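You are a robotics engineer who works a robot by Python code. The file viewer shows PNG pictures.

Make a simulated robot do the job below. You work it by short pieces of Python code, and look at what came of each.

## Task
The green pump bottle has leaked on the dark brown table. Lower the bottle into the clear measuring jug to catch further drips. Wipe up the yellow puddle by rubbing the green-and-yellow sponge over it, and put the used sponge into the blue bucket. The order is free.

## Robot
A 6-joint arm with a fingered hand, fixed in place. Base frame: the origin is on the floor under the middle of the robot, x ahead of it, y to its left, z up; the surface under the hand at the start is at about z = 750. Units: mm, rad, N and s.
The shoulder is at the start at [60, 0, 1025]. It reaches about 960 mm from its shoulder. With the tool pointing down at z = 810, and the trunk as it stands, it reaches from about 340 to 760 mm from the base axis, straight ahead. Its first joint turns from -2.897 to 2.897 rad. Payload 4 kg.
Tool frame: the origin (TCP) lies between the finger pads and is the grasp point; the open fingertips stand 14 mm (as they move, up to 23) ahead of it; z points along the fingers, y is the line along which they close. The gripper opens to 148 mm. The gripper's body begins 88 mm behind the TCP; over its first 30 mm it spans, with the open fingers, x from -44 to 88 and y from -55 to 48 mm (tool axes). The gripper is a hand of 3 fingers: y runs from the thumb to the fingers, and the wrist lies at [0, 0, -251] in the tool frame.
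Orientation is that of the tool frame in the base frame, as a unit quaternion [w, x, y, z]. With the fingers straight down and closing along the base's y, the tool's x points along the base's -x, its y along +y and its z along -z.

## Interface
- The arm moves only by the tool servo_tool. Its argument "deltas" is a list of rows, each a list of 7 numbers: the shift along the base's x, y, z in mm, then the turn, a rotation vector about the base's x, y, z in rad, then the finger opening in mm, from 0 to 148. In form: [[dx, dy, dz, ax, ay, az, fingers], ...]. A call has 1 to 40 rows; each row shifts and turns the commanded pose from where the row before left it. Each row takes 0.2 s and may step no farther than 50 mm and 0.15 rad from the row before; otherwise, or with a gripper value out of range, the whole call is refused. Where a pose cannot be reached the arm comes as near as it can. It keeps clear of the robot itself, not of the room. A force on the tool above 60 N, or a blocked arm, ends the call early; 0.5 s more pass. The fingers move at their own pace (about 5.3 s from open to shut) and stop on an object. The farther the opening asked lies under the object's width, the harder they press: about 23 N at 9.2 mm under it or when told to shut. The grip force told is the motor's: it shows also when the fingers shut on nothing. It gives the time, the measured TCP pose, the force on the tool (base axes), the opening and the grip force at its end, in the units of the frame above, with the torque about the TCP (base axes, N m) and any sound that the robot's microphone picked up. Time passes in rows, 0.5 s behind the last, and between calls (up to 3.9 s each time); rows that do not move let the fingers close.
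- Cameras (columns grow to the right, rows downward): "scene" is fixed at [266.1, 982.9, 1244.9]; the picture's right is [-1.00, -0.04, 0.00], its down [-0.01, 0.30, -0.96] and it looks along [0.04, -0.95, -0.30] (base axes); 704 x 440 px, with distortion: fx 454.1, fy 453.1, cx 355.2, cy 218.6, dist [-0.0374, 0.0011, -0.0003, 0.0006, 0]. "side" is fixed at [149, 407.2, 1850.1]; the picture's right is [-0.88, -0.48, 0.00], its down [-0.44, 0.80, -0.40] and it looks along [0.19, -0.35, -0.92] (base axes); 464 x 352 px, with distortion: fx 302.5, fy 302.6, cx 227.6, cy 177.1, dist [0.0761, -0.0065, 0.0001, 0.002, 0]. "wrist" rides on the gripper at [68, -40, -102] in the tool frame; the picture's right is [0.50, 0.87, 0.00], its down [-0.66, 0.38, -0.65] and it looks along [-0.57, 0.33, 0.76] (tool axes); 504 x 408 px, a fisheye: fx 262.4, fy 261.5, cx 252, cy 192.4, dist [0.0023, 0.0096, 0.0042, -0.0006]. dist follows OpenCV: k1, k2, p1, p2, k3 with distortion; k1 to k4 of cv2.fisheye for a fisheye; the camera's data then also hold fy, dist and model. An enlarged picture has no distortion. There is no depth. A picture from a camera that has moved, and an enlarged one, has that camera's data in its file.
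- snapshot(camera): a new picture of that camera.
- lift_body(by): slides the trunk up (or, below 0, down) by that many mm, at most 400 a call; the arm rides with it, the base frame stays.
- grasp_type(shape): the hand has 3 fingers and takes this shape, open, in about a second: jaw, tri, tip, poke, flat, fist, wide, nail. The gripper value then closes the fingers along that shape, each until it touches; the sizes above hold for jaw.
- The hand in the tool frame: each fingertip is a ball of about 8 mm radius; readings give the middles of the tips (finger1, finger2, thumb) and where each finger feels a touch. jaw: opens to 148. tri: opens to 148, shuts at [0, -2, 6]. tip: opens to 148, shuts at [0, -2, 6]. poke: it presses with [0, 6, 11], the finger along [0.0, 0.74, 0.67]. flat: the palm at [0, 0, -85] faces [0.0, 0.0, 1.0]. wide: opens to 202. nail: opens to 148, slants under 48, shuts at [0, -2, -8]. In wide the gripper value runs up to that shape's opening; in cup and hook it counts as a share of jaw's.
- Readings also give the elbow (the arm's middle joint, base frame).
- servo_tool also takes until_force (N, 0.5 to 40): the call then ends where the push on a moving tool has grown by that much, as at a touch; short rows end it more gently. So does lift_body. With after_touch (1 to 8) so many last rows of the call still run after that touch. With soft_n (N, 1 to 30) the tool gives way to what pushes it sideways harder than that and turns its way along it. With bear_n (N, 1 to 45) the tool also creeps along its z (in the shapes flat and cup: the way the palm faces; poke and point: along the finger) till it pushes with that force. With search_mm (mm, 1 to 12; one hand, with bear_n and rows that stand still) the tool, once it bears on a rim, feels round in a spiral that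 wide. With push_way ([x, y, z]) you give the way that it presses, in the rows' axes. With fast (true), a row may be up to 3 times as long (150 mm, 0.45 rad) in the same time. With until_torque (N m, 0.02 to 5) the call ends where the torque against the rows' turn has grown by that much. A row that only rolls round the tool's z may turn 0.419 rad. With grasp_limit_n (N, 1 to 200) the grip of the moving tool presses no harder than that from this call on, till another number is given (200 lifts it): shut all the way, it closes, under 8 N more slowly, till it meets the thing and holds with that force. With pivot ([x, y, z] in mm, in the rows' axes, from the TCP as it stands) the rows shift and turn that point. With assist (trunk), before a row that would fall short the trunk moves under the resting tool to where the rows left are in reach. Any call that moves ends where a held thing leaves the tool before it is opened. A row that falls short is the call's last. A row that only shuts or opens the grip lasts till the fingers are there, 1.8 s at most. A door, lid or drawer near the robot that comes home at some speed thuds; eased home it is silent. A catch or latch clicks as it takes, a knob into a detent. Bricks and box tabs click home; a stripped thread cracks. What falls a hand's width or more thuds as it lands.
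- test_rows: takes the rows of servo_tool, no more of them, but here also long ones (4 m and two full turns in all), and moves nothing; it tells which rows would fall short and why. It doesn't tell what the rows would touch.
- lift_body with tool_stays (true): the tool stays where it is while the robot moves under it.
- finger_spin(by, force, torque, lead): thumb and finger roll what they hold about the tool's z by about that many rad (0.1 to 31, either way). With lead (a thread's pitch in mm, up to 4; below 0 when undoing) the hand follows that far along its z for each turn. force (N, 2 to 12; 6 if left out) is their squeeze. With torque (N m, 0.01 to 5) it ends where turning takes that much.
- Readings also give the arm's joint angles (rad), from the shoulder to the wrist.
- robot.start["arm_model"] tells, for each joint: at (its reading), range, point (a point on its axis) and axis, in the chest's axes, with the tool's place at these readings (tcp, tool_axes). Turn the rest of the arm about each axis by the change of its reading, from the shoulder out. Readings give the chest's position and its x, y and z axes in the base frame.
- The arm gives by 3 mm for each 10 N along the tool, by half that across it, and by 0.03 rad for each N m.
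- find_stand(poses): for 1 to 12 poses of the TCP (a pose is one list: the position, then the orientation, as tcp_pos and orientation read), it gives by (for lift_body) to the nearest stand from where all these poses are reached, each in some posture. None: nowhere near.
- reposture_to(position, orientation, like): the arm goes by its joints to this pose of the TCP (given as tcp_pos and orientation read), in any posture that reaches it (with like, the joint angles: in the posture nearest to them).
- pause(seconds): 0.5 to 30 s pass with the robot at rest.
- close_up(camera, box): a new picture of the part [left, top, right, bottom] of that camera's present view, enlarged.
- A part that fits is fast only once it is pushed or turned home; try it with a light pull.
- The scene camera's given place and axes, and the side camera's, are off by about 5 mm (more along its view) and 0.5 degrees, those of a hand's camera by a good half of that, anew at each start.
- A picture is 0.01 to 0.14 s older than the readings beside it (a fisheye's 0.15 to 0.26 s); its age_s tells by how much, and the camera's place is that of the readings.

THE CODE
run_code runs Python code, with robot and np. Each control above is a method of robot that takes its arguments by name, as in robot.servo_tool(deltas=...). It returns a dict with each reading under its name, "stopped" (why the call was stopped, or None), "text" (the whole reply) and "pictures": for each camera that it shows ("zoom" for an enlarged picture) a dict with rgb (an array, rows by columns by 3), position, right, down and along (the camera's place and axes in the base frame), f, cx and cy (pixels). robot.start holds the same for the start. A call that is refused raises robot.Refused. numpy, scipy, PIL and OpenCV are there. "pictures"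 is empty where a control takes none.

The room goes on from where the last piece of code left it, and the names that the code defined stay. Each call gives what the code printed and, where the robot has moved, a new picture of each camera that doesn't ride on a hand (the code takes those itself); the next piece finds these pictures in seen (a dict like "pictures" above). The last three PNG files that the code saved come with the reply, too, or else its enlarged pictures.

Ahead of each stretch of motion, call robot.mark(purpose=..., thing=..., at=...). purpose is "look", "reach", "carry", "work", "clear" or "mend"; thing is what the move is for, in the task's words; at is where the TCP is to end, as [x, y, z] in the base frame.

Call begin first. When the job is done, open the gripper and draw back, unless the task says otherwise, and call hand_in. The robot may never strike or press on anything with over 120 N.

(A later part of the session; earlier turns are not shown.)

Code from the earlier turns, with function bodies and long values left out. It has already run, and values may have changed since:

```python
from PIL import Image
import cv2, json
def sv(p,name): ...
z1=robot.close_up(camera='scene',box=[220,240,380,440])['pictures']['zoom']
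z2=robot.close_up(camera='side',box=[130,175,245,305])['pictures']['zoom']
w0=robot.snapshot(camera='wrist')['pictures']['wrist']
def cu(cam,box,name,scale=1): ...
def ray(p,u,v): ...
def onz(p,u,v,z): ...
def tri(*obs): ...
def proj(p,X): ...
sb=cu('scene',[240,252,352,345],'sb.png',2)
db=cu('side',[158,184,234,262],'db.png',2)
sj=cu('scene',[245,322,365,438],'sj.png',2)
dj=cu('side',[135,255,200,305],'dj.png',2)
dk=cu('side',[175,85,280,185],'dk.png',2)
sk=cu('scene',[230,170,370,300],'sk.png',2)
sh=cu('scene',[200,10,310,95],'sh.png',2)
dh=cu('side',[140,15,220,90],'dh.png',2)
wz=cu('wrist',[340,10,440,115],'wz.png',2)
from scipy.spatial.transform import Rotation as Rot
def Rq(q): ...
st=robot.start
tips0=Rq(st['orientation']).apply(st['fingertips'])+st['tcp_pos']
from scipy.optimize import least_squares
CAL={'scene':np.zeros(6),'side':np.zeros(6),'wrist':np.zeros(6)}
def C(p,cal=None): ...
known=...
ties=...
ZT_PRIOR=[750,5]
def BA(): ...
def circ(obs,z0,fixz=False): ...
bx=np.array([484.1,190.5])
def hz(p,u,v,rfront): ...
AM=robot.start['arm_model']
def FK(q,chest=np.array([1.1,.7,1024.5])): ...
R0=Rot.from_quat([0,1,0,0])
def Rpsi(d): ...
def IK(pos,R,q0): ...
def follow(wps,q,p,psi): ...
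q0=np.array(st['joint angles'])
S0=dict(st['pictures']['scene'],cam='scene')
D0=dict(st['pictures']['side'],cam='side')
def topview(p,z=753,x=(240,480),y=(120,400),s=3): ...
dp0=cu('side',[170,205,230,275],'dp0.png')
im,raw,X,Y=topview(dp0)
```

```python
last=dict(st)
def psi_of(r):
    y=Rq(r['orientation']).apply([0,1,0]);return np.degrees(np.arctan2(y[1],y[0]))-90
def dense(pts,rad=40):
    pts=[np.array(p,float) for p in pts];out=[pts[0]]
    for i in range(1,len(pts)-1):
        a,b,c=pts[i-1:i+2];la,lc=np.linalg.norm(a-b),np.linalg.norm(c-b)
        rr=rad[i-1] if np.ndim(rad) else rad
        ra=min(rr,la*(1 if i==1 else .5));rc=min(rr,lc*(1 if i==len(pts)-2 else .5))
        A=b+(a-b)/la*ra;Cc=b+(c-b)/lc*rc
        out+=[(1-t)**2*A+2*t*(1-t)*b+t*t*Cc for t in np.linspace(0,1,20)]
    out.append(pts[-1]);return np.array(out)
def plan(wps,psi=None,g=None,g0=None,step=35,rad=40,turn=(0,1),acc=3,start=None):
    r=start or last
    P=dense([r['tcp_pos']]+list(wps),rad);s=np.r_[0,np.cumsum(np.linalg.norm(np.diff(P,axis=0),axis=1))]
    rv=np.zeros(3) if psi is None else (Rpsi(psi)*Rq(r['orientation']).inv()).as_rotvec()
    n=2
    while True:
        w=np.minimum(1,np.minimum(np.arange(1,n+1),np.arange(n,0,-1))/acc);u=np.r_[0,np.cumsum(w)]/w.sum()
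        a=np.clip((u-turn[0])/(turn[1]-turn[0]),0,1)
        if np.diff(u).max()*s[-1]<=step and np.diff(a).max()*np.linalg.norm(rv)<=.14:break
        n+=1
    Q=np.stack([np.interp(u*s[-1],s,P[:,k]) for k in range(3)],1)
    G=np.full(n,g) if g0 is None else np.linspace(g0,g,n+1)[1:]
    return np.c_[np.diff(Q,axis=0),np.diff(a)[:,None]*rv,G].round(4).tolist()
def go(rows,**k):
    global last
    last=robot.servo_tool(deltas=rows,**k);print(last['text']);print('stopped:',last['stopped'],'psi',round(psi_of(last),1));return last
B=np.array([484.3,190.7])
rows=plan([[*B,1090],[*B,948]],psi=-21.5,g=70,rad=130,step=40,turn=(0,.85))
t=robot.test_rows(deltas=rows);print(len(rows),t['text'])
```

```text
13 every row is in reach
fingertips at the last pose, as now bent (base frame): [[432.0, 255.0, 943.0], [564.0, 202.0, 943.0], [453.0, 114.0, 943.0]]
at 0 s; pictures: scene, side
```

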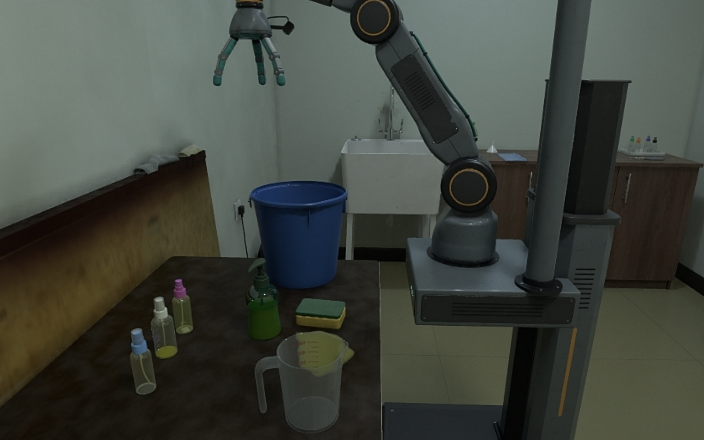

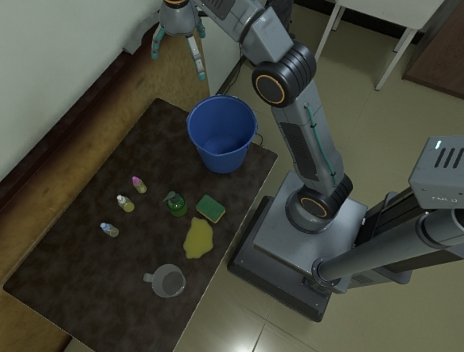

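```python
robot.mark(purpose='reach',thing='green pump bottle',at=[484.3,190.7,868])
go(rows)
def cu2(cam,box,name,scale=2):
    p=cu(cam,box,name,scale);p['cam']=cam;return p
def snap(cam,name,scale=2):
    p=robot.snapshot(camera=cam)['pictures'][cam];p['cam']=cam;p['scale']=scale
    im=Image.fromarray(p['rgb']);im.resize((im.width*scale,im.height*scale),Image.BICUBIC).save(name);return p
def tipsW(r=None):
    r=r or last;return Rq(r['orientation']).apply(r['fingertips'])+r['tcp_pos']
def overlay(p,name,pts,col=(0,0,255),r=2):
    im=cv2.imread(name)
    for u,v in proj(C(p),pts): cv2.circle(im,(int(round(u)),int(round(v))),r,col,-1)
    cv2.imwrite(name,im)
def ring(c,r,z,n=24): a=np.linspace(0,2*np.pi,n,endpoint=False);return np.c_[c[0]+r*np.cos(a),c[1]+r*np.sin(a),np.full(n,z)]
w1=snap('wrist','w1.png');overlay(w1,'w1.png',np.r_[ring(B,15.2,873.4),ring(B,15.2,856)],r=1)
s1=cu2('scene',[200,170,330,310],'s1.png');overlay(s1,'s1.png',np.r_[tipsW(),ring(B,15.2,873.4)])
```

```text
clock: 3.9
tcp_pos: [482.8, 192.6, 948.9]
orientation: [-0.001, 0.185, 0.983, -0.001]
force: [-0.3, 0.3, -0.7]
torque: [-0.01, -0.03, 0.01]
gripper_width: 69.5
finger_force: 0.0
shape: jaw
fingertips: [[37.0, 21.1, 5.8], [-36.5, 20.6, 5.7], [0.0, -42.7, 5.5]]
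joint angles: [-0.424, 0.433, 0.0, 1.813, -0.281, 1.047, -1.056]
elbow: [241.8, 82.4, 1366.9]
joints allow a turn about the tool's z of: [4.014, -1.92]
trunk travel left (down, up): [-456.0, 134.0]
chest position: [0.8, 1.4, 1025.0]
chest axes: [[1.0, 0.0, -0.0003], [0.0, 1.0, -0.0008], [0.0003, 0.0008, 1.0]]
stopped: None psi -21.3
s1.png (442, 704, 3) 1420.9 635.8 153.0
at 4 s; pictures: scene, side, w1.png, s1.png
```

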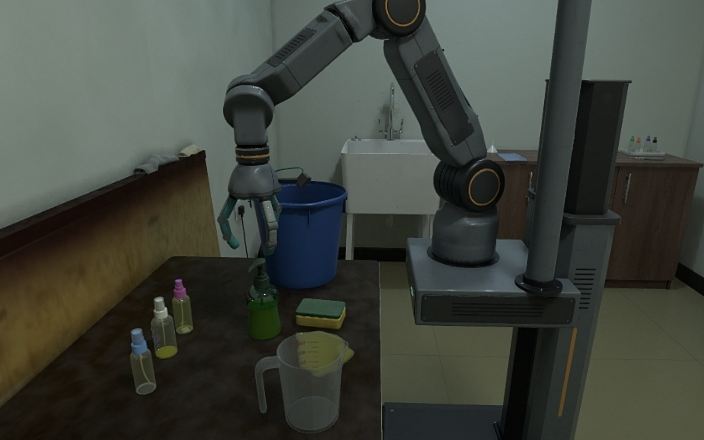

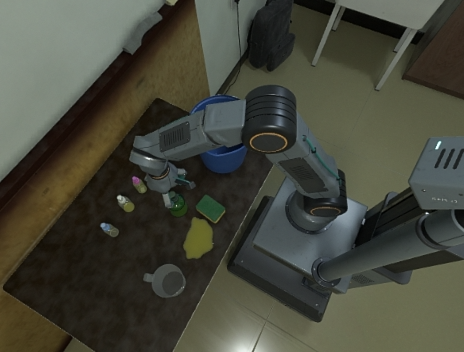

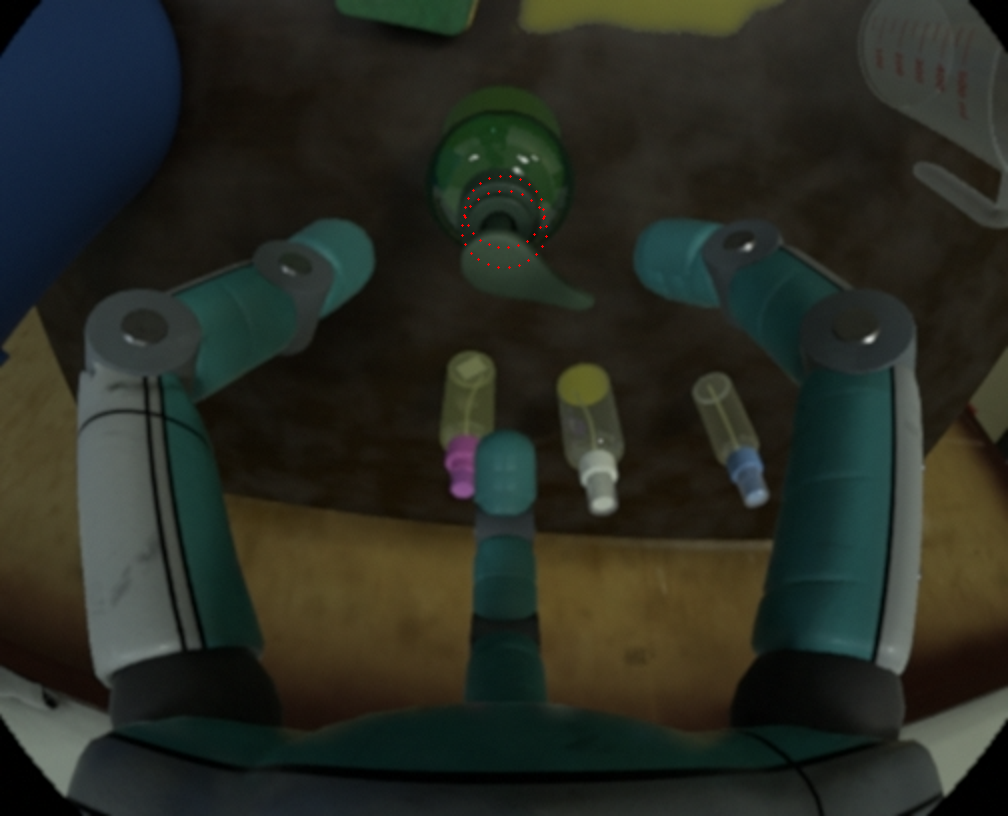

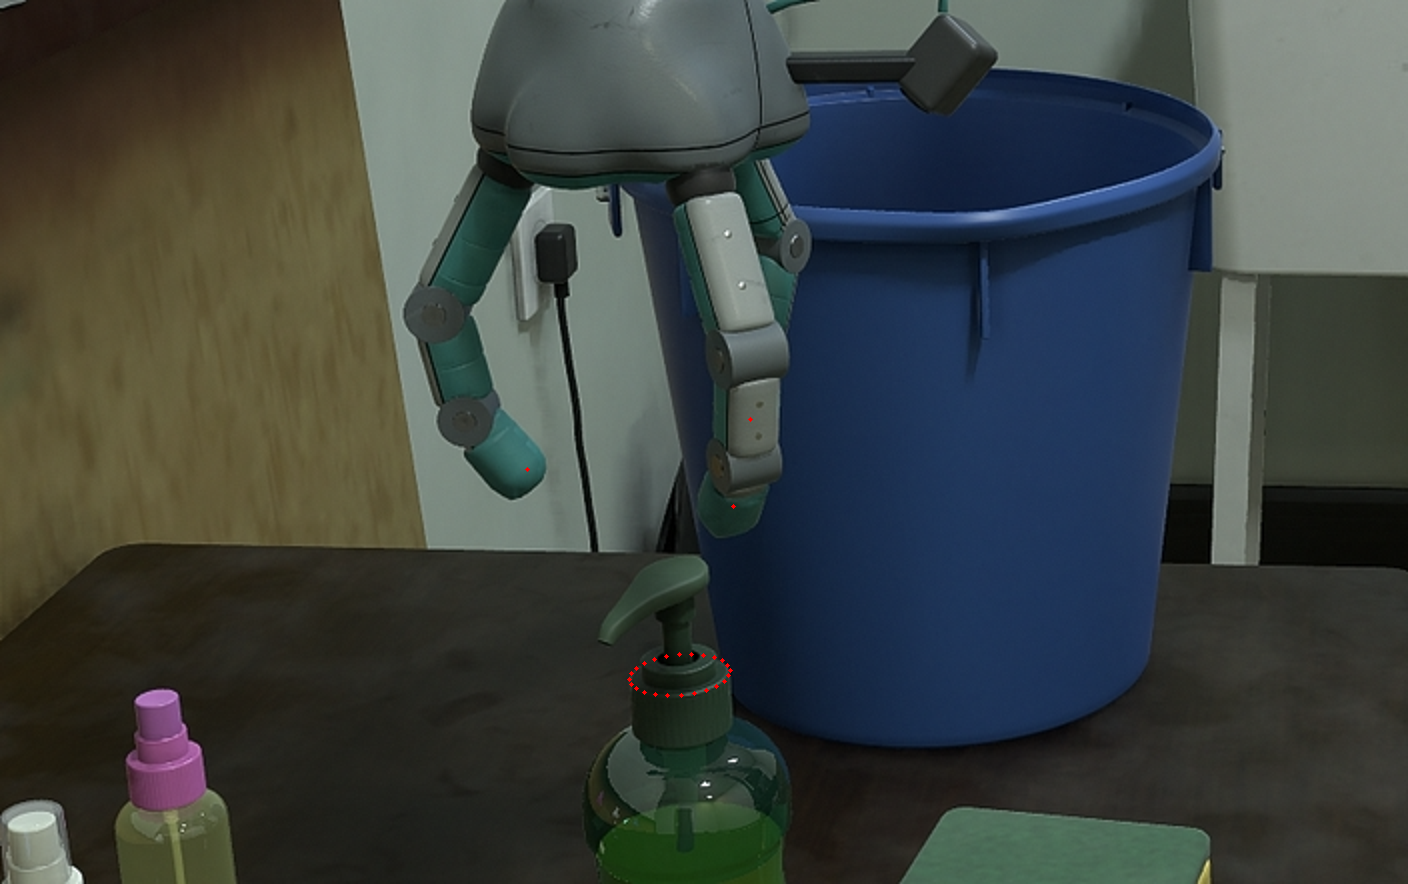

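```python
B=np.array([484.3,190.0])
rows=plan([[*B,871]],g=50,g0=70,step=20,acc=2)
go(rows)
s2=cu2('scene',[215,225,315,315],'s2.png');overlay(s2,'s2.png',np.r_[tipsW()])
w2=snap('wrist','w2.png');overlay(w2,'w2.png',np.r_[ring(B,15.2,873.4),tipsW()],r=1)
```

```text
clock: 5.6
tcp_pos: [485.7, 188.7, 870.9]
orientation: [-0.002, 0.185, 0.983, -0.001]
force: [0.0, 1.0, -1.5]
torque: [-0.01, -0.01, 0.0]
gripper_width: 48.6
finger_force: 0.0
shape: jaw
fingertips: [[28.6, 16.5, 6.2], [-27.0, 16.1, 5.7], [0.4, -32.9, 6.6]]
joint angles: [-0.415, 0.552, 0.0, 1.901, -0.209, 0.803, -0.991]
elbow: [276.9, 94.7, 1339.9]
joints allow a turn about the tool's z of: [4.014, -1.92]
trunk travel left (down, up): [-456.0, 134.0]
chest position: [0.9, 1.4, 1025.0]
chest axes: [[1.0, 0.0, -0.0004], [0.0, 1.0, -0.0008], [0.0004, 0.0008, 1.0]]
stopped: None psi -21.3
s2.png (442, 704, 3) 2209.0 792.9 -31.2
at 6 s; pictures: scene, side, s2.png, w2.png
```

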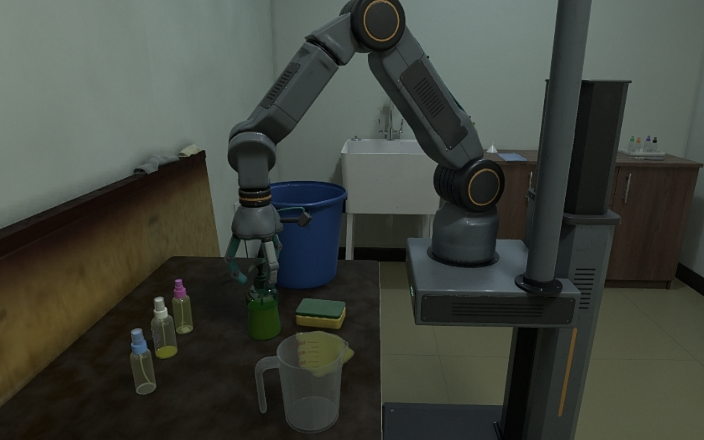

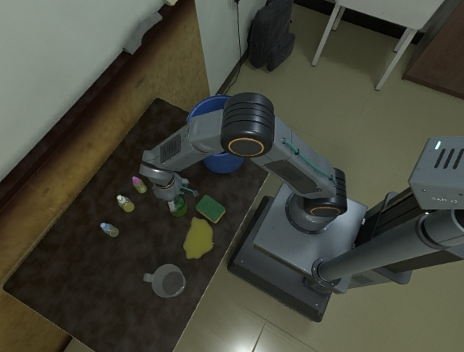

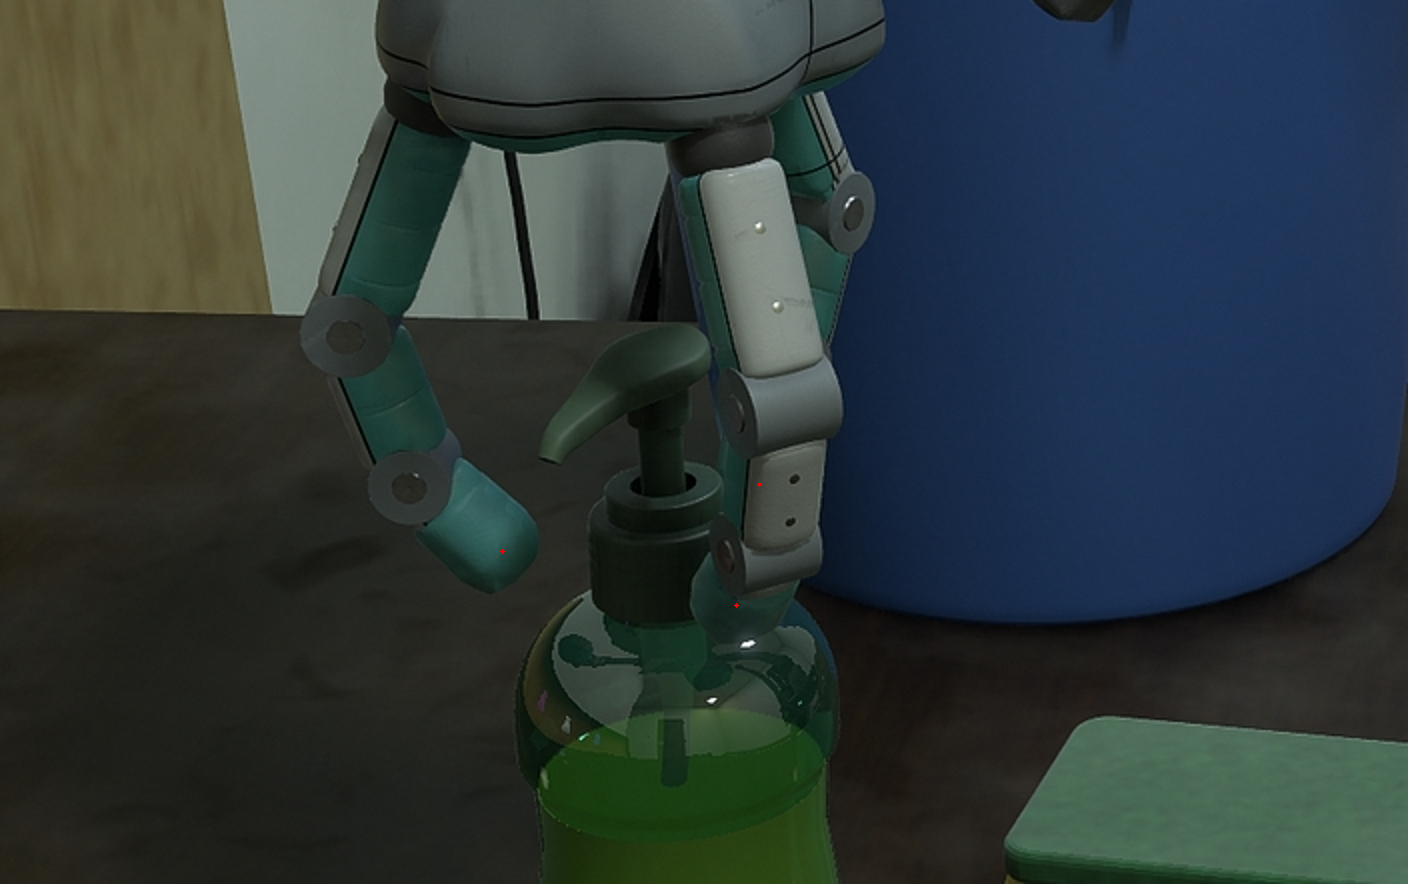

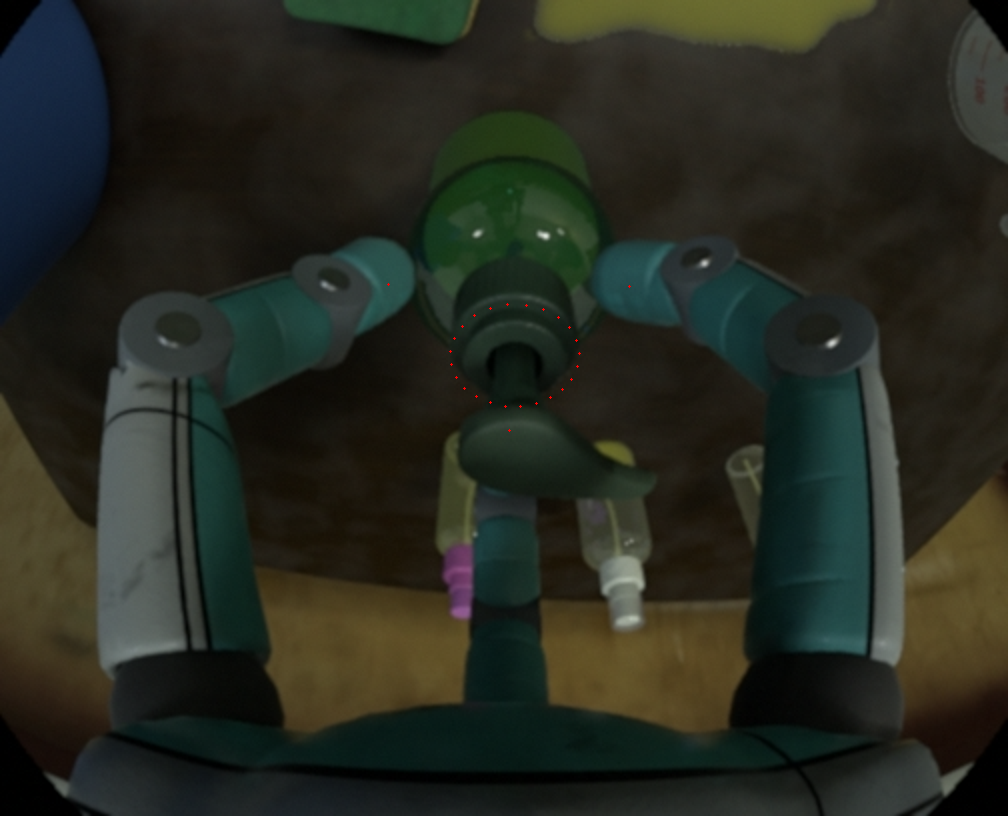

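```python
cmd=np.array([485.8,188.1,870.1])
def go(rows,**k):
    global last,cmd
    last=robot.servo_tool(deltas=rows,**k);print(last['text'])
    cmd=cmd+np.array(rows)[:,:3].sum(0)
    if last['stopped'] or 'bear_n' in k: cmd=np.array(last['tcp_pos'],float)
    print('stopped:',last['stopped'],'psi',round(psi_of(last),1),'cmd',cmd.round(1));return last
def here(): return dict(tcp_pos=cmd.copy(),orientation=last['orientation'])
go([[-1.4,1.5,0,0,0,0,42],[0,0,0,0,0,0,15],[0,0,0,0,0,0,15]])
s2=cu2('scene',[215,245,315,345],'s2.png');overlay(s2,'s2.png',np.r_[tipsW()])
w2=snap('wrist','w2.png')
```

```text
clock: 6.8
tcp_pos: [482.3, 189.8, 870.2]
orientation: [-0.001, 0.185, 0.983, -0.001]
force: [0.1, -0.5, 0.1]
mean force: [0.14, -0.12, 0.42]
torque: [-0.01, 0.01, 0.0]
gripper_width: 28.4
finger_force: 16.5
shape: jaw
fingertips: [[18.1, 9.2, 5.3], [-18.7, 10.0, 4.9], [0.1, -19.8, 5.1]]
touch: [[11.9, 8.0, 4.7], [-12.9, 9.8, 5.6], [0.7, -13.7, 5.7]]
joint angles: [-0.421, 0.55, 0.0, 1.908, -0.208, 0.798, -0.984]
elbow: [274.1, 99.9, 1338.4]
joints allow a turn about the tool's z of: [4.014, -1.92]
trunk travel left (down, up): [-456.0, 134.0]
chest position: [1.0, 1.5, 1025.0]
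chest axes: [[1.0, 0.0, -0.0005], [0.0, 1.0, -0.0009], [0.0005, 0.0009, 1.0]]
stopped: None psi -21.3 cmd [484.4 189.6 870.1]
s2.png (442, 704, 3) 1982.8 748.1 -115.5
at 7 s; pictures: scene, side, s2.png, w2.png
```

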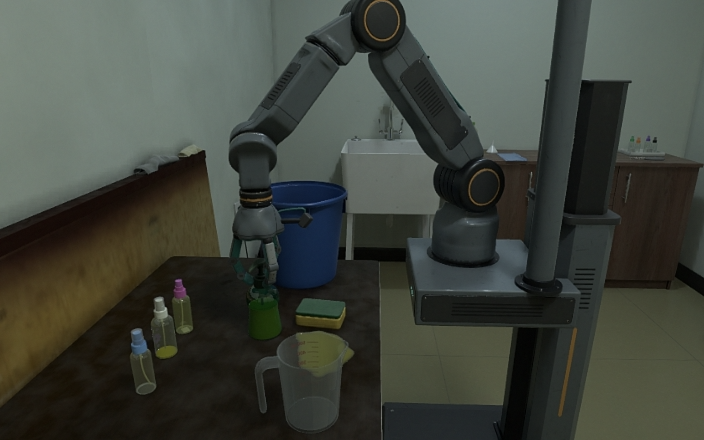

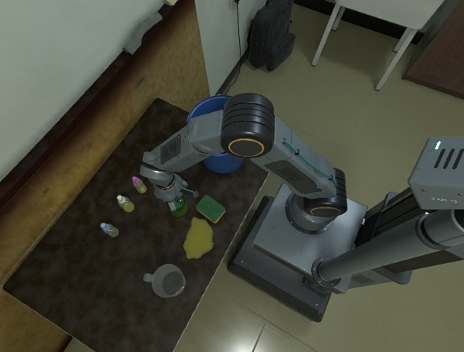

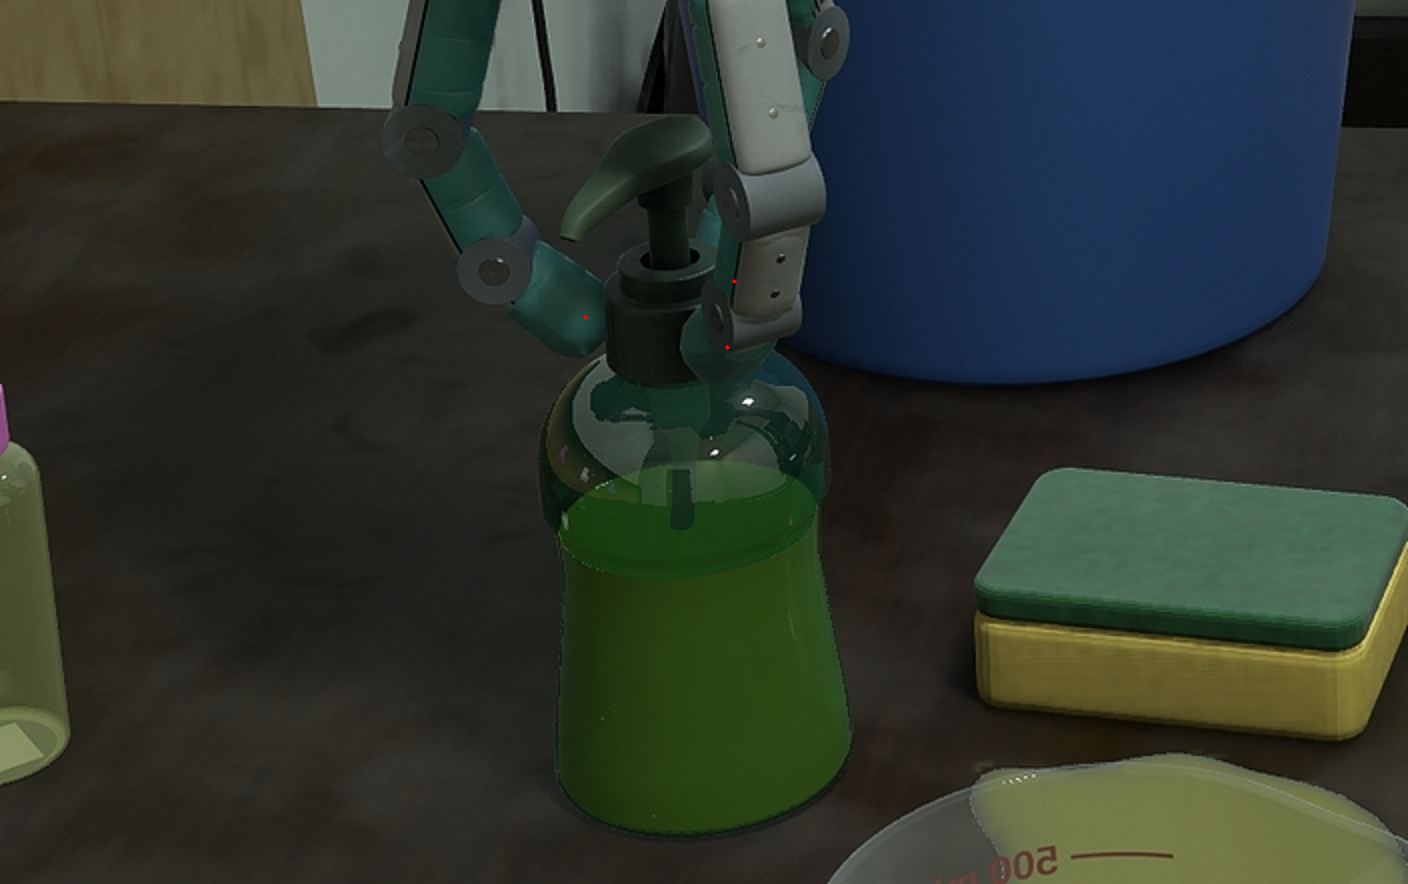

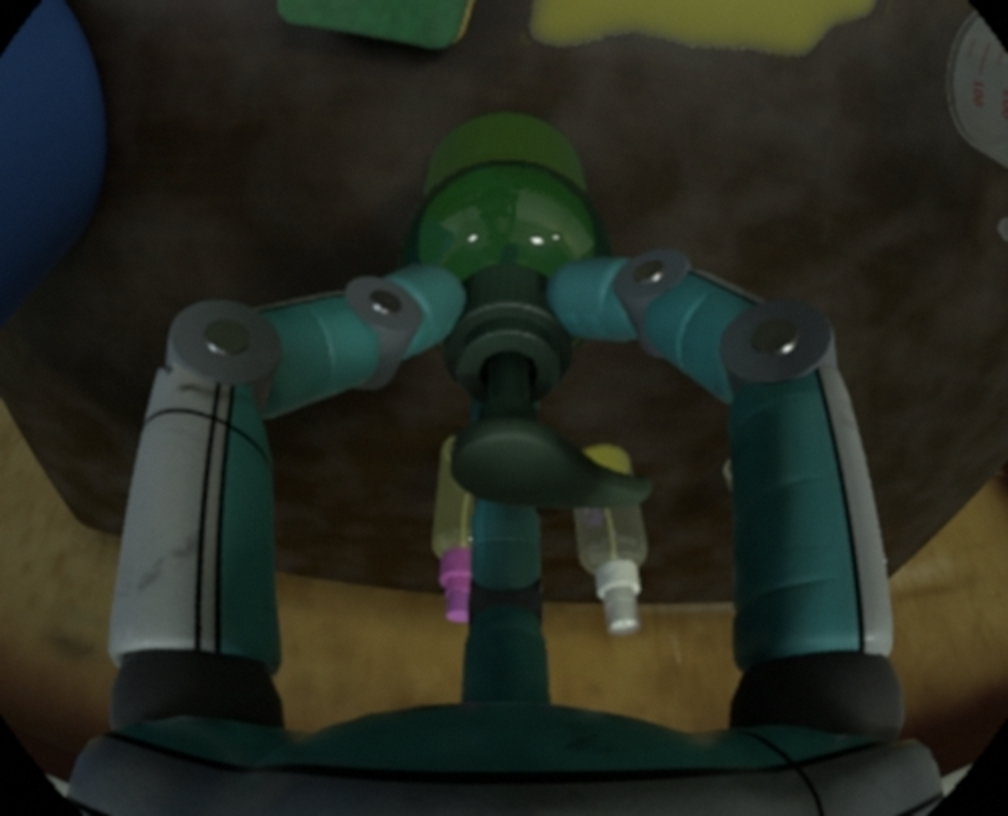

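```python
J=np.array([356.0,420.8])
robot.mark(purpose='carry',thing='green pump bottle',at=[356,420.8,873])
rows=plan([[cmd[0],cmd[1],1020],[*J,1030],[*J,1002]],g=15,rad=[85,30],step=26,acc=4,start=here())
print(len(rows));go(rows)
s3=cu2('scene',[245,215,375,400],'s3.png')
d3=cu2('side',[115,240,215,320],'d3.png')
w3=snap('wrist','w3.png');overlay(w3,'w3.png',np.r_[ring(J,47.8,868.7,48)],r=1)
```

```text
19
clock: 11.1
tcp_pos: [355.3, 421.8, 1002.3]
orientation: [-0.001, 0.185, 0.983, -0.001]
force: [0.2, 0.0, -1.9]
torque: [-0.01, 0.02, -0.05]
gripper_width: 28.0
finger_force: 23.3
shape: jaw
fingertips: [[18.3, 10.2, 5.5], [-18.7, 10.0, 4.9], [-0.8, -18.7, 3.9]]
touch: [[12.5, 9.0, 5.1], [-14.1, 8.3, 5.9], [0.4, -13.7, 4.6]]
joint angles: [-0.96, 0.485, 0.0, 1.532, -0.372, 1.326, -0.611]
elbow: [181.2, 175.6, 1353.3]
joints allow a turn about the tool's z of: [3.491, -2.269]
trunk travel left (down, up): [-456.0, 134.0]
chest position: [1.0, 1.7, 1023.1]
chest axes: [[1.0, 0.0, -0.0002], [0.0, 1.0, -0.0013], [0.0002, 0.0013, 1.0]]
stopped: None psi -21.3 cmd [ 356.   420.8 1002. ]
s3.png (442, 704, 3) 1071.8 459.7 8.5
d3.png (354, 464, 3) 1368.2 511.9 -281.2
at 11 s; pictures: scene, side, s3.png, d3.png, w3.png
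```

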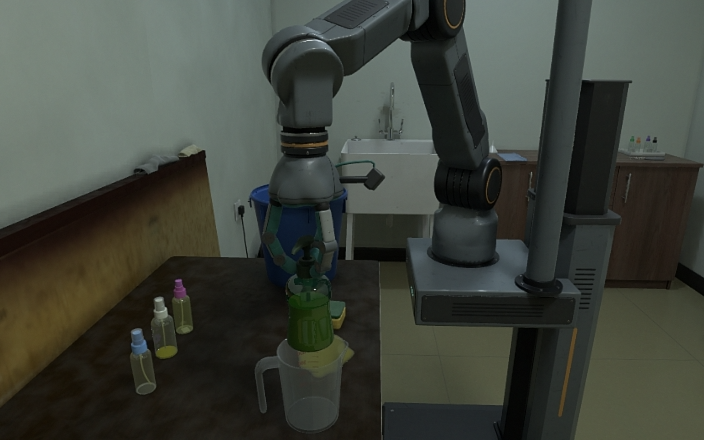

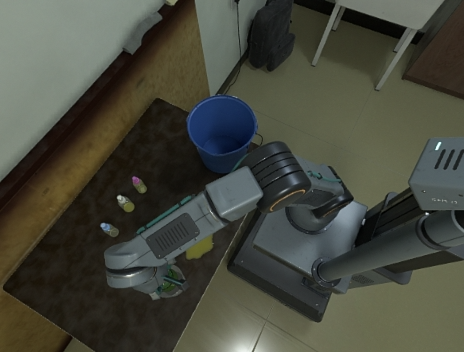

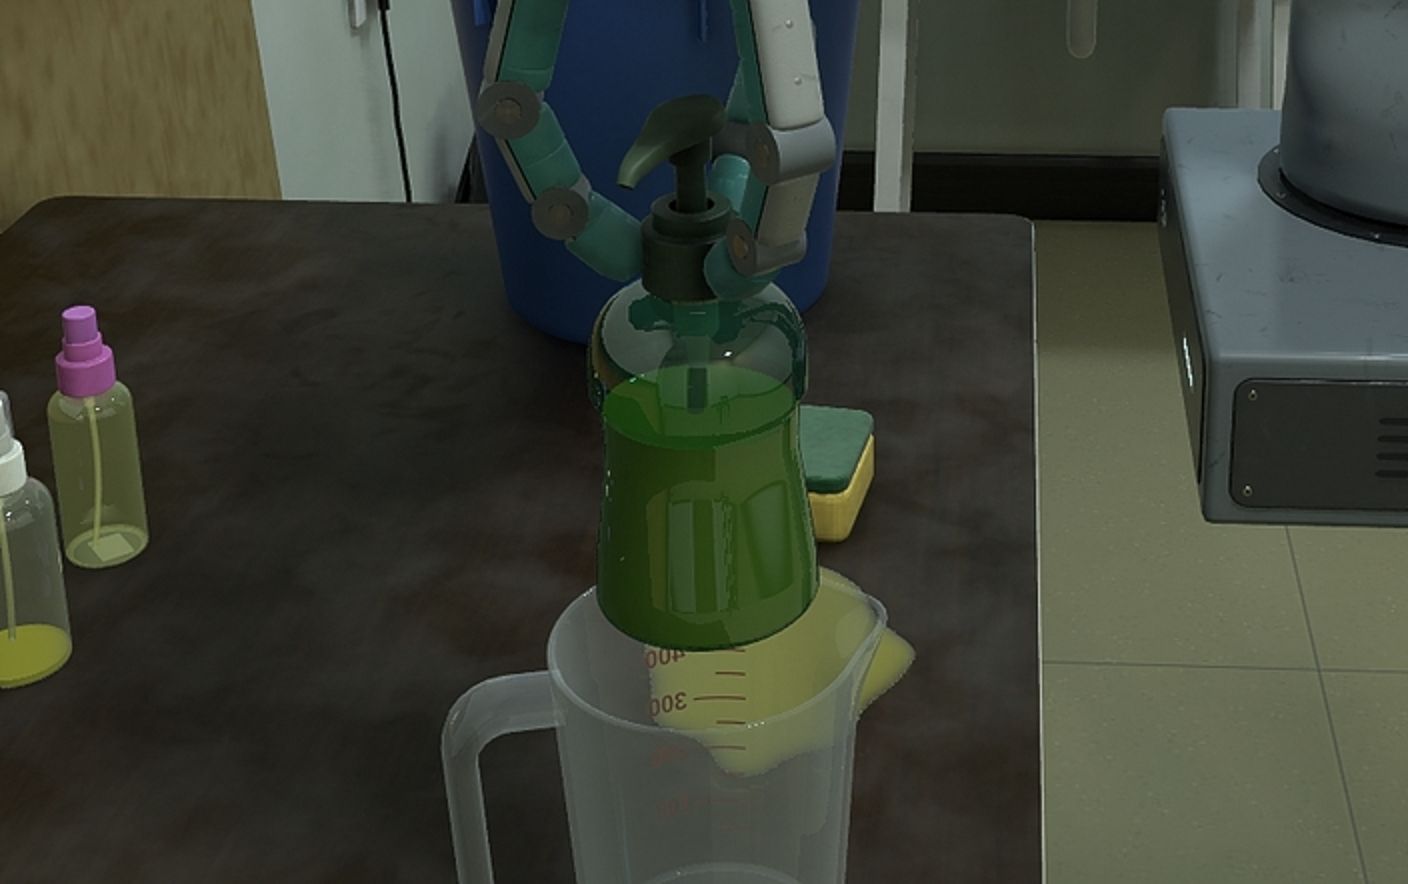

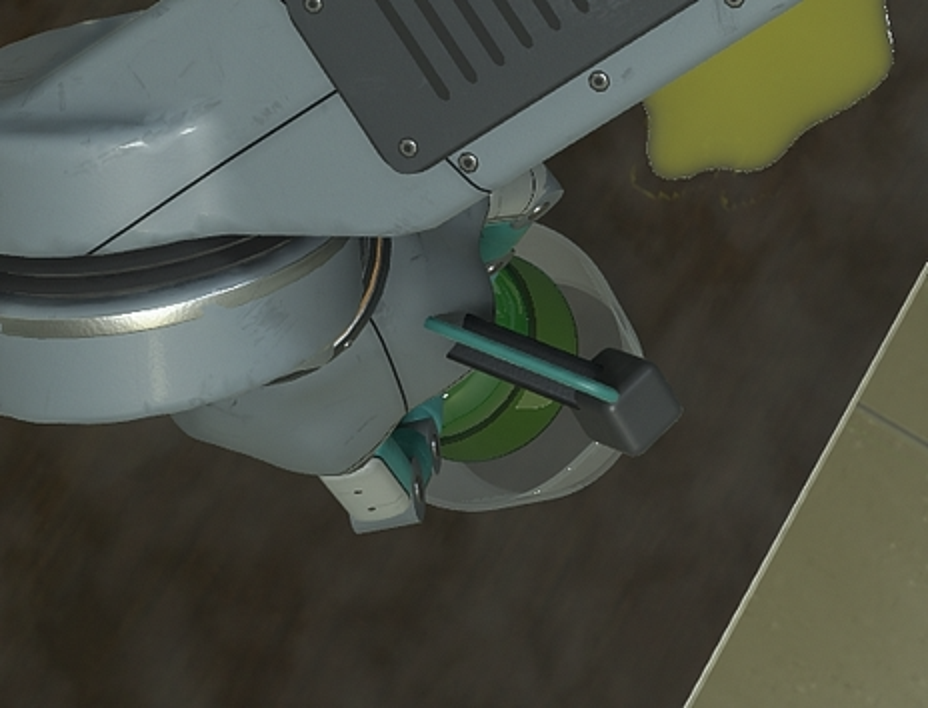

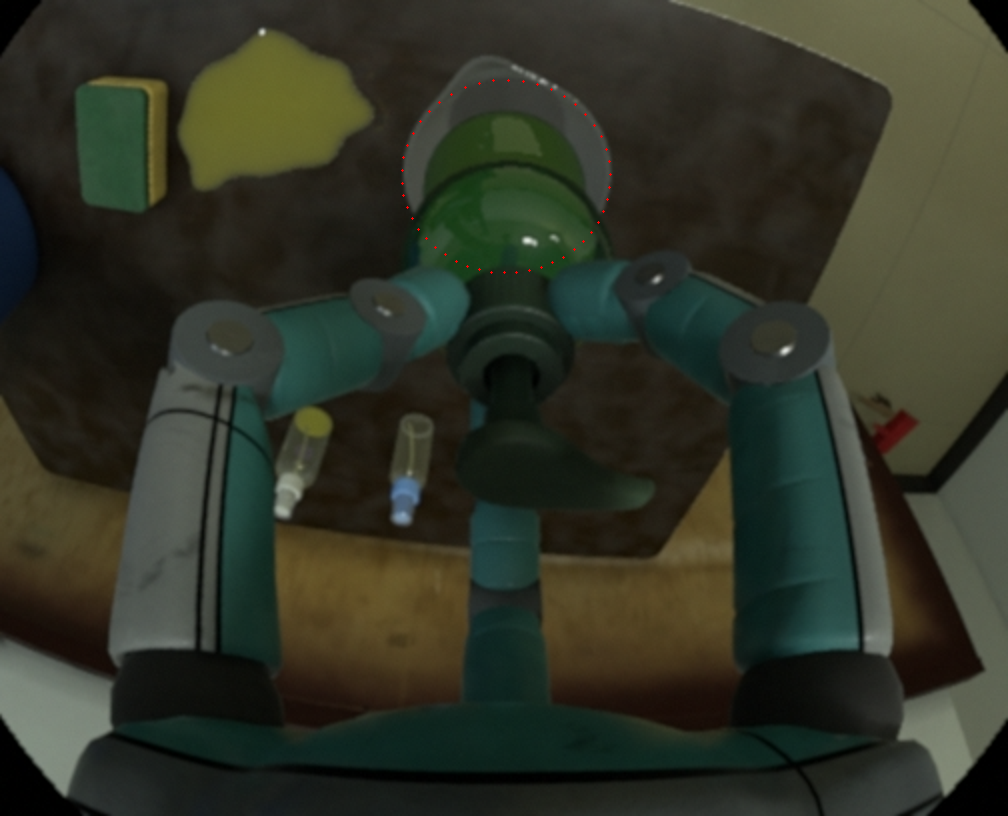

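```python
bb,e=circ([(s3,[(596,600),(620,633),(660,649),(700,651),(760,642),(800,618),(820,580)]),(d3,[(577,335),(565,395),(535,437),(480,461),(555,280)])],885)
print(bb,e)
off=J-bb[:2];print(off)
if np.linalg.norm(off)<4:
    tgt=cmd[:2]+off*0.7
    go(plan([[*tgt,886]],g=15,step=18,acc=2,start=here()))
    if not last['stopped']:
        go([[0,0,-3,0,0,0,15]]*3+[[0,0,-1.5,0,0,0,15]]*7,until_force=2.5)
s4=cu2('scene',[245,290,375,438],'s4.png')
w4=snap('wrist','w4.png');overlay(w4,'w4.png',np.r_[ring(J,47.8,868.7,48)],r=1)
```

```text
[355.4 420.8  33.6 886.2] 0.7
[0.6 0. ]
clock: 13.2
tcp_pos: [353.5, 420.8, 885.4]
orientation: [-0.001, 0.185, 0.983, -0.001]
force: [0.4, 0.0, -2.2]
torque: [-0.01, 0.01, -0.01]
gripper_width: 28.1
finger_force: 22.8
shape: jaw
fingertips: [[16.3, 10.8, 5.1], [-18.7, 10.0, 4.9], [-0.8, -18.7, 3.9]]
touch: [[13.7, 9.1, 5.3], [-14.7, 9.6, 5.3], [-0.2, -14.6, 4.9]]
joint angles: [-0.958, 0.621, 0.0, 1.698, -0.255, 0.96, -0.494]
elbow: [209.6, 214.3, 1319.9]
joints allow a turn about the tool's z of: [3.491, -2.443]
trunk travel left (down, up): [-456.0, 134.0]
chest position: [1.0, 1.7, 1023.1]
chest axes: [[1.0, 0.0, -0.0002], [0.0, 1.0, -0.0014], [0.0002, 0.0014, 1.0]]
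stopped: None psi -21.3 cmd [356.4 420.8 886. ]
clock: 15.3
tcp_pos: [355.2, 419.7, 873.3]
orientation: [-0.001, 0.185, 0.983, -0.001]
force: [0.2, 0.5, -2.0]
torque: [0.0, 0.0, -0.03]
gripper_width: 28.2
finger_force: 23.2
shape: jaw
fingertips: [[16.3, 10.8, 5.1], [-17.7, 11.5, 5.3], [-0.3, -19.0, 5.1]]
touch: [[12.8, 10.0, 5.4], [-14.1, 7.8, 5.2], [1.3, -14.2, 4.8]]
joint angles: [-0.958, 0.639, 0.0, 1.707, -0.244, 0.927, -0.485]
elbow: [214.0, 216.7, 1316.9]
joints allow a turn about the tool's z of: [3.491, -2.443]
trunk travel left (down, up): [-456.0, 134.0]
chest position: [1.0, 1.7, 1023.0]
chest axes: [[1.0, 0.0, -0.0002], [0.0, 1.0, -0.0014], [0.0002, 0.0014, 1.0]]
stopped in row 8: the force on the tool changed by as much as was asked; the commanded pose now lies on the row's line, as far along as the tool got
stopped: stopped in row 8: the force on the tool changed by as much as was asked; the commanded pose now lies on the row's line, as far along as the tool got psi -21.3 cmd [355.2 419.7 873.3]
s4.png (442, 704, 3) 1328.9 486.0 -209.8
at 15 s; pictures: scene, side, s4.png, w4.png
```

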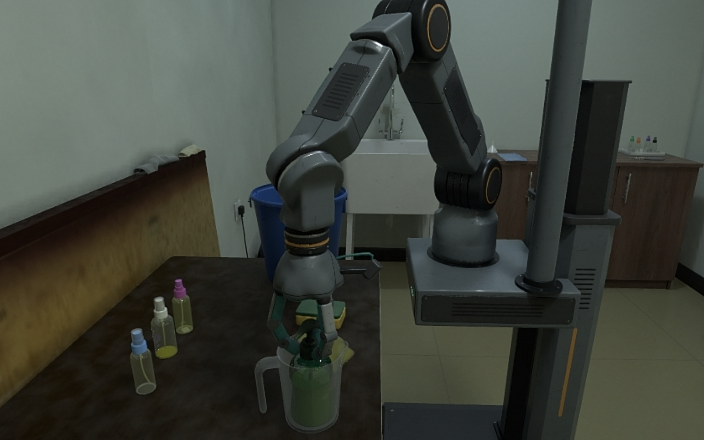

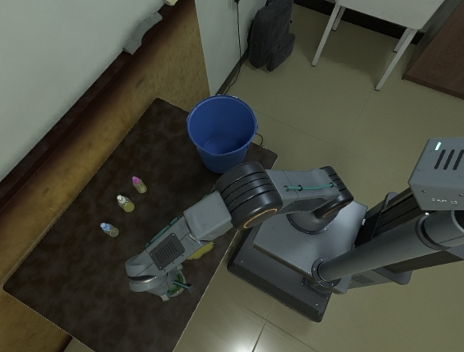

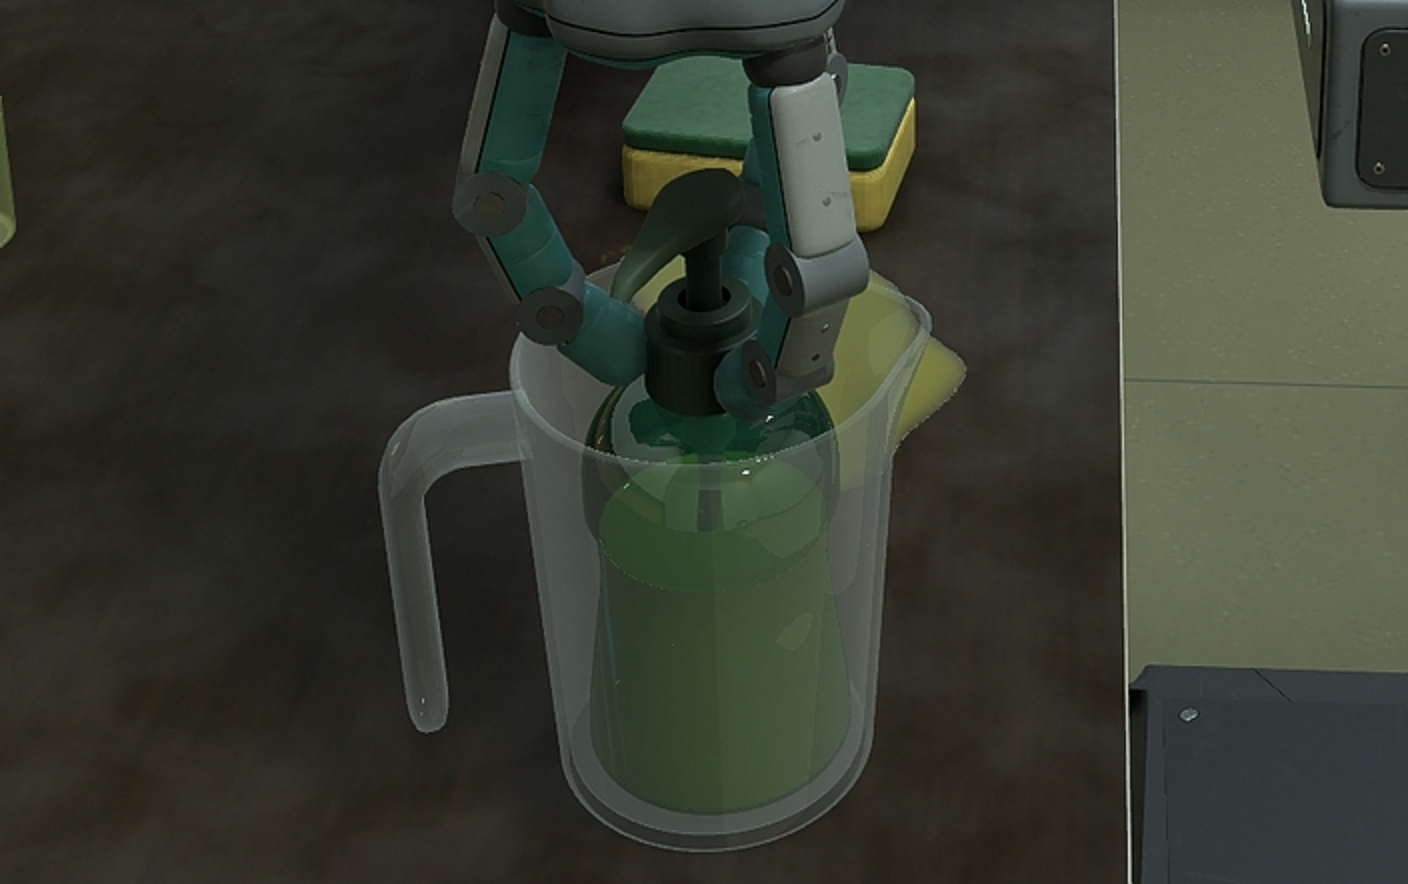

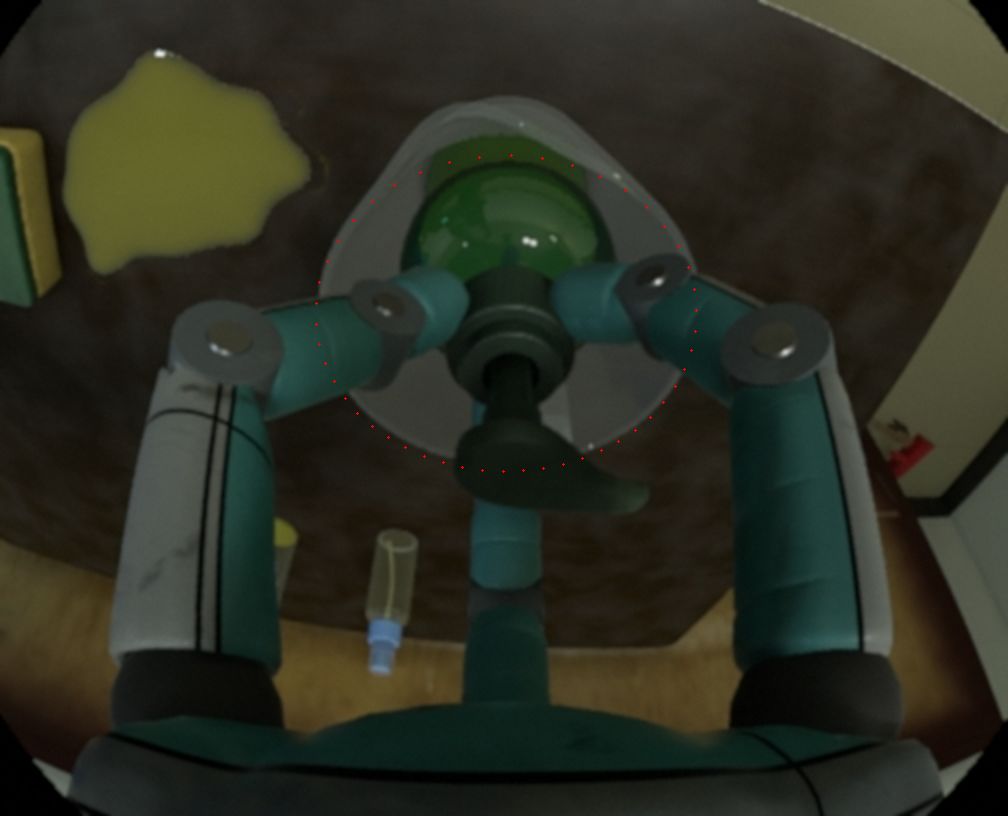

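```python
for z in (755,757,759): print(circ([(s4,[(594,745),(620,785),(660,808),(710,816),(770,805),(820,775),(848,725)])],z,True))
cmd=np.array([356.4,420.8,873.3])
robot.mark(purpose='clear',thing='green pump bottle',at=[356.4,420.8,945])
rows=[[0,0,-0.8,0,0,0,15],[0,0,0,0,0,0,41],[0,0,5,0,0,0,43],[0,0,12,0,0,0,50],[0,0,18,0,0,0,58],[0,0,20,0,0,0,66],[0,0,17.5,0,0,0,74]]
go(rows)
SP=np.array([375.1,137.7]);ty=np.array([np.cos(np.radians(-7.7)),np.sin(np.radians(-7.7))])
G=SP-8.6*ty
if not last['stopped']:
    rows=plan([[358,380,962],[*G,900],[*G,825]],psi=-97.7,g=106,rad=[30,70],step=36,turn=(0.08,.85),start=here())
    t=robot.test_rows(deltas=rows);print(t['text'])
    if t['text'].startswith('every row'):
        robot.mark(purpose='reach',thing='green-and-yellow sponge',at=[*G,778])
        go(rows)
def rect(c,ang,L,W,z,n=8):
    a=np.radians(ang);u=np.array([np.cos(a),np.sin(a)]);v=np.array([-u[1],u[0]]);P=[]
    for t in np.linspace(-1,1,n):
        for s in(-1,1): P+=[[*(c+u*t*L/2+v*s*W/2),z],[*(c+u*s*L/2+v*t*W/2),z]]
    return np.array(P)
w5=snap('wrist','w5.png');overlay(w5,'w5.png',rect(SP,-7.7,93.5,63.4,783.5),r=1)
s5=cu2('scene',[235,230,395,438],'s5.png')
```

```text
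(array([356.1, 417. ,  32.9, 755. ]), np.float64(0.3))
(array([355.8, 419.3,  32.8, 757. ]), np.float64(0.3))
(array([355.4, 421.7,  32.6, 759. ]), np.float64(0.3))
clock: 17.9
tcp_pos: [354.7, 421.5, 946.3]
orientation: [-0.001, 0.185, 0.983, -0.001]
force: [0.5, -0.4, -0.3]
torque: [0.03, 0.02, 0.03]
gripper_width: 73.5
finger_force: 0.0
shape: jaw
fingertips: [[39.4, 22.3, 6.4], [-38.8, 21.2, 5.8], [-0.1, -44.8, 6.5]]
joint angles: [-0.958, 0.541, 0.0, 1.628, -0.311, 1.141, -0.55]
elbow: [196.5, 192.4, 1338.9]
joints allow a turn about the tool's z of: [3.491, -2.443]
trunk travel left (down, up): [-456.0, 134.0]
chest position: [0.9, 1.6, 1023.1]
chest axes: [[1.0, 0.0, -0.0001], [0.0, 1.0, -0.0013], [0.0001, 0.0013, 1.0]]
stopped: None psi -21.3 cmd [356.4 420.8 945. ]
every row is in reach
fingertips at the last pose, as now bent (base frame): [[393.0, 175.0, 821.0], [382.0, 97.0, 821.0], [321.0, 145.0, 821.0]]
clock: 21.3
tcp_pos: [366.7, 139.2, 828.4]
orientation: [0.001, 0.753, 0.658, -0.004]
force: [0.4, -0.7, -0.1]
torque: [-0.01, 0.02, 0.0]
gripper_width: 102.5
finger_force: 0.0
shape: jaw
fingertips: [[52.4, 30.2, 6.3], [-52.0, 29.8, 6.1], [0.4, -61.5, 6.2]]
joint angles: [-0.428, 0.443, 0.0, 2.374, -0.106, 0.382, 0.475]
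elbow: [243.5, 85.1, 1361.0]
joints allow a turn about the tool's z of: [2.443, -3.491]
trunk travel left (down, up): [-456.0, 134.0]
chest position: [-0.5, 0.2, 1025.3]
chest axes: [[1.0, 0.0, -0.0002], [0.0, 1.0, -0.0007], [0.0002, 0.0007, 1.0]]
stopped: None psi -97.7 cmd [366.6 138.9 825. ]
s5.png (442, 704, 3) 949.5 437.3 -24.0
at 21 s; pictures: scene, side, w5.png, s5.png
```

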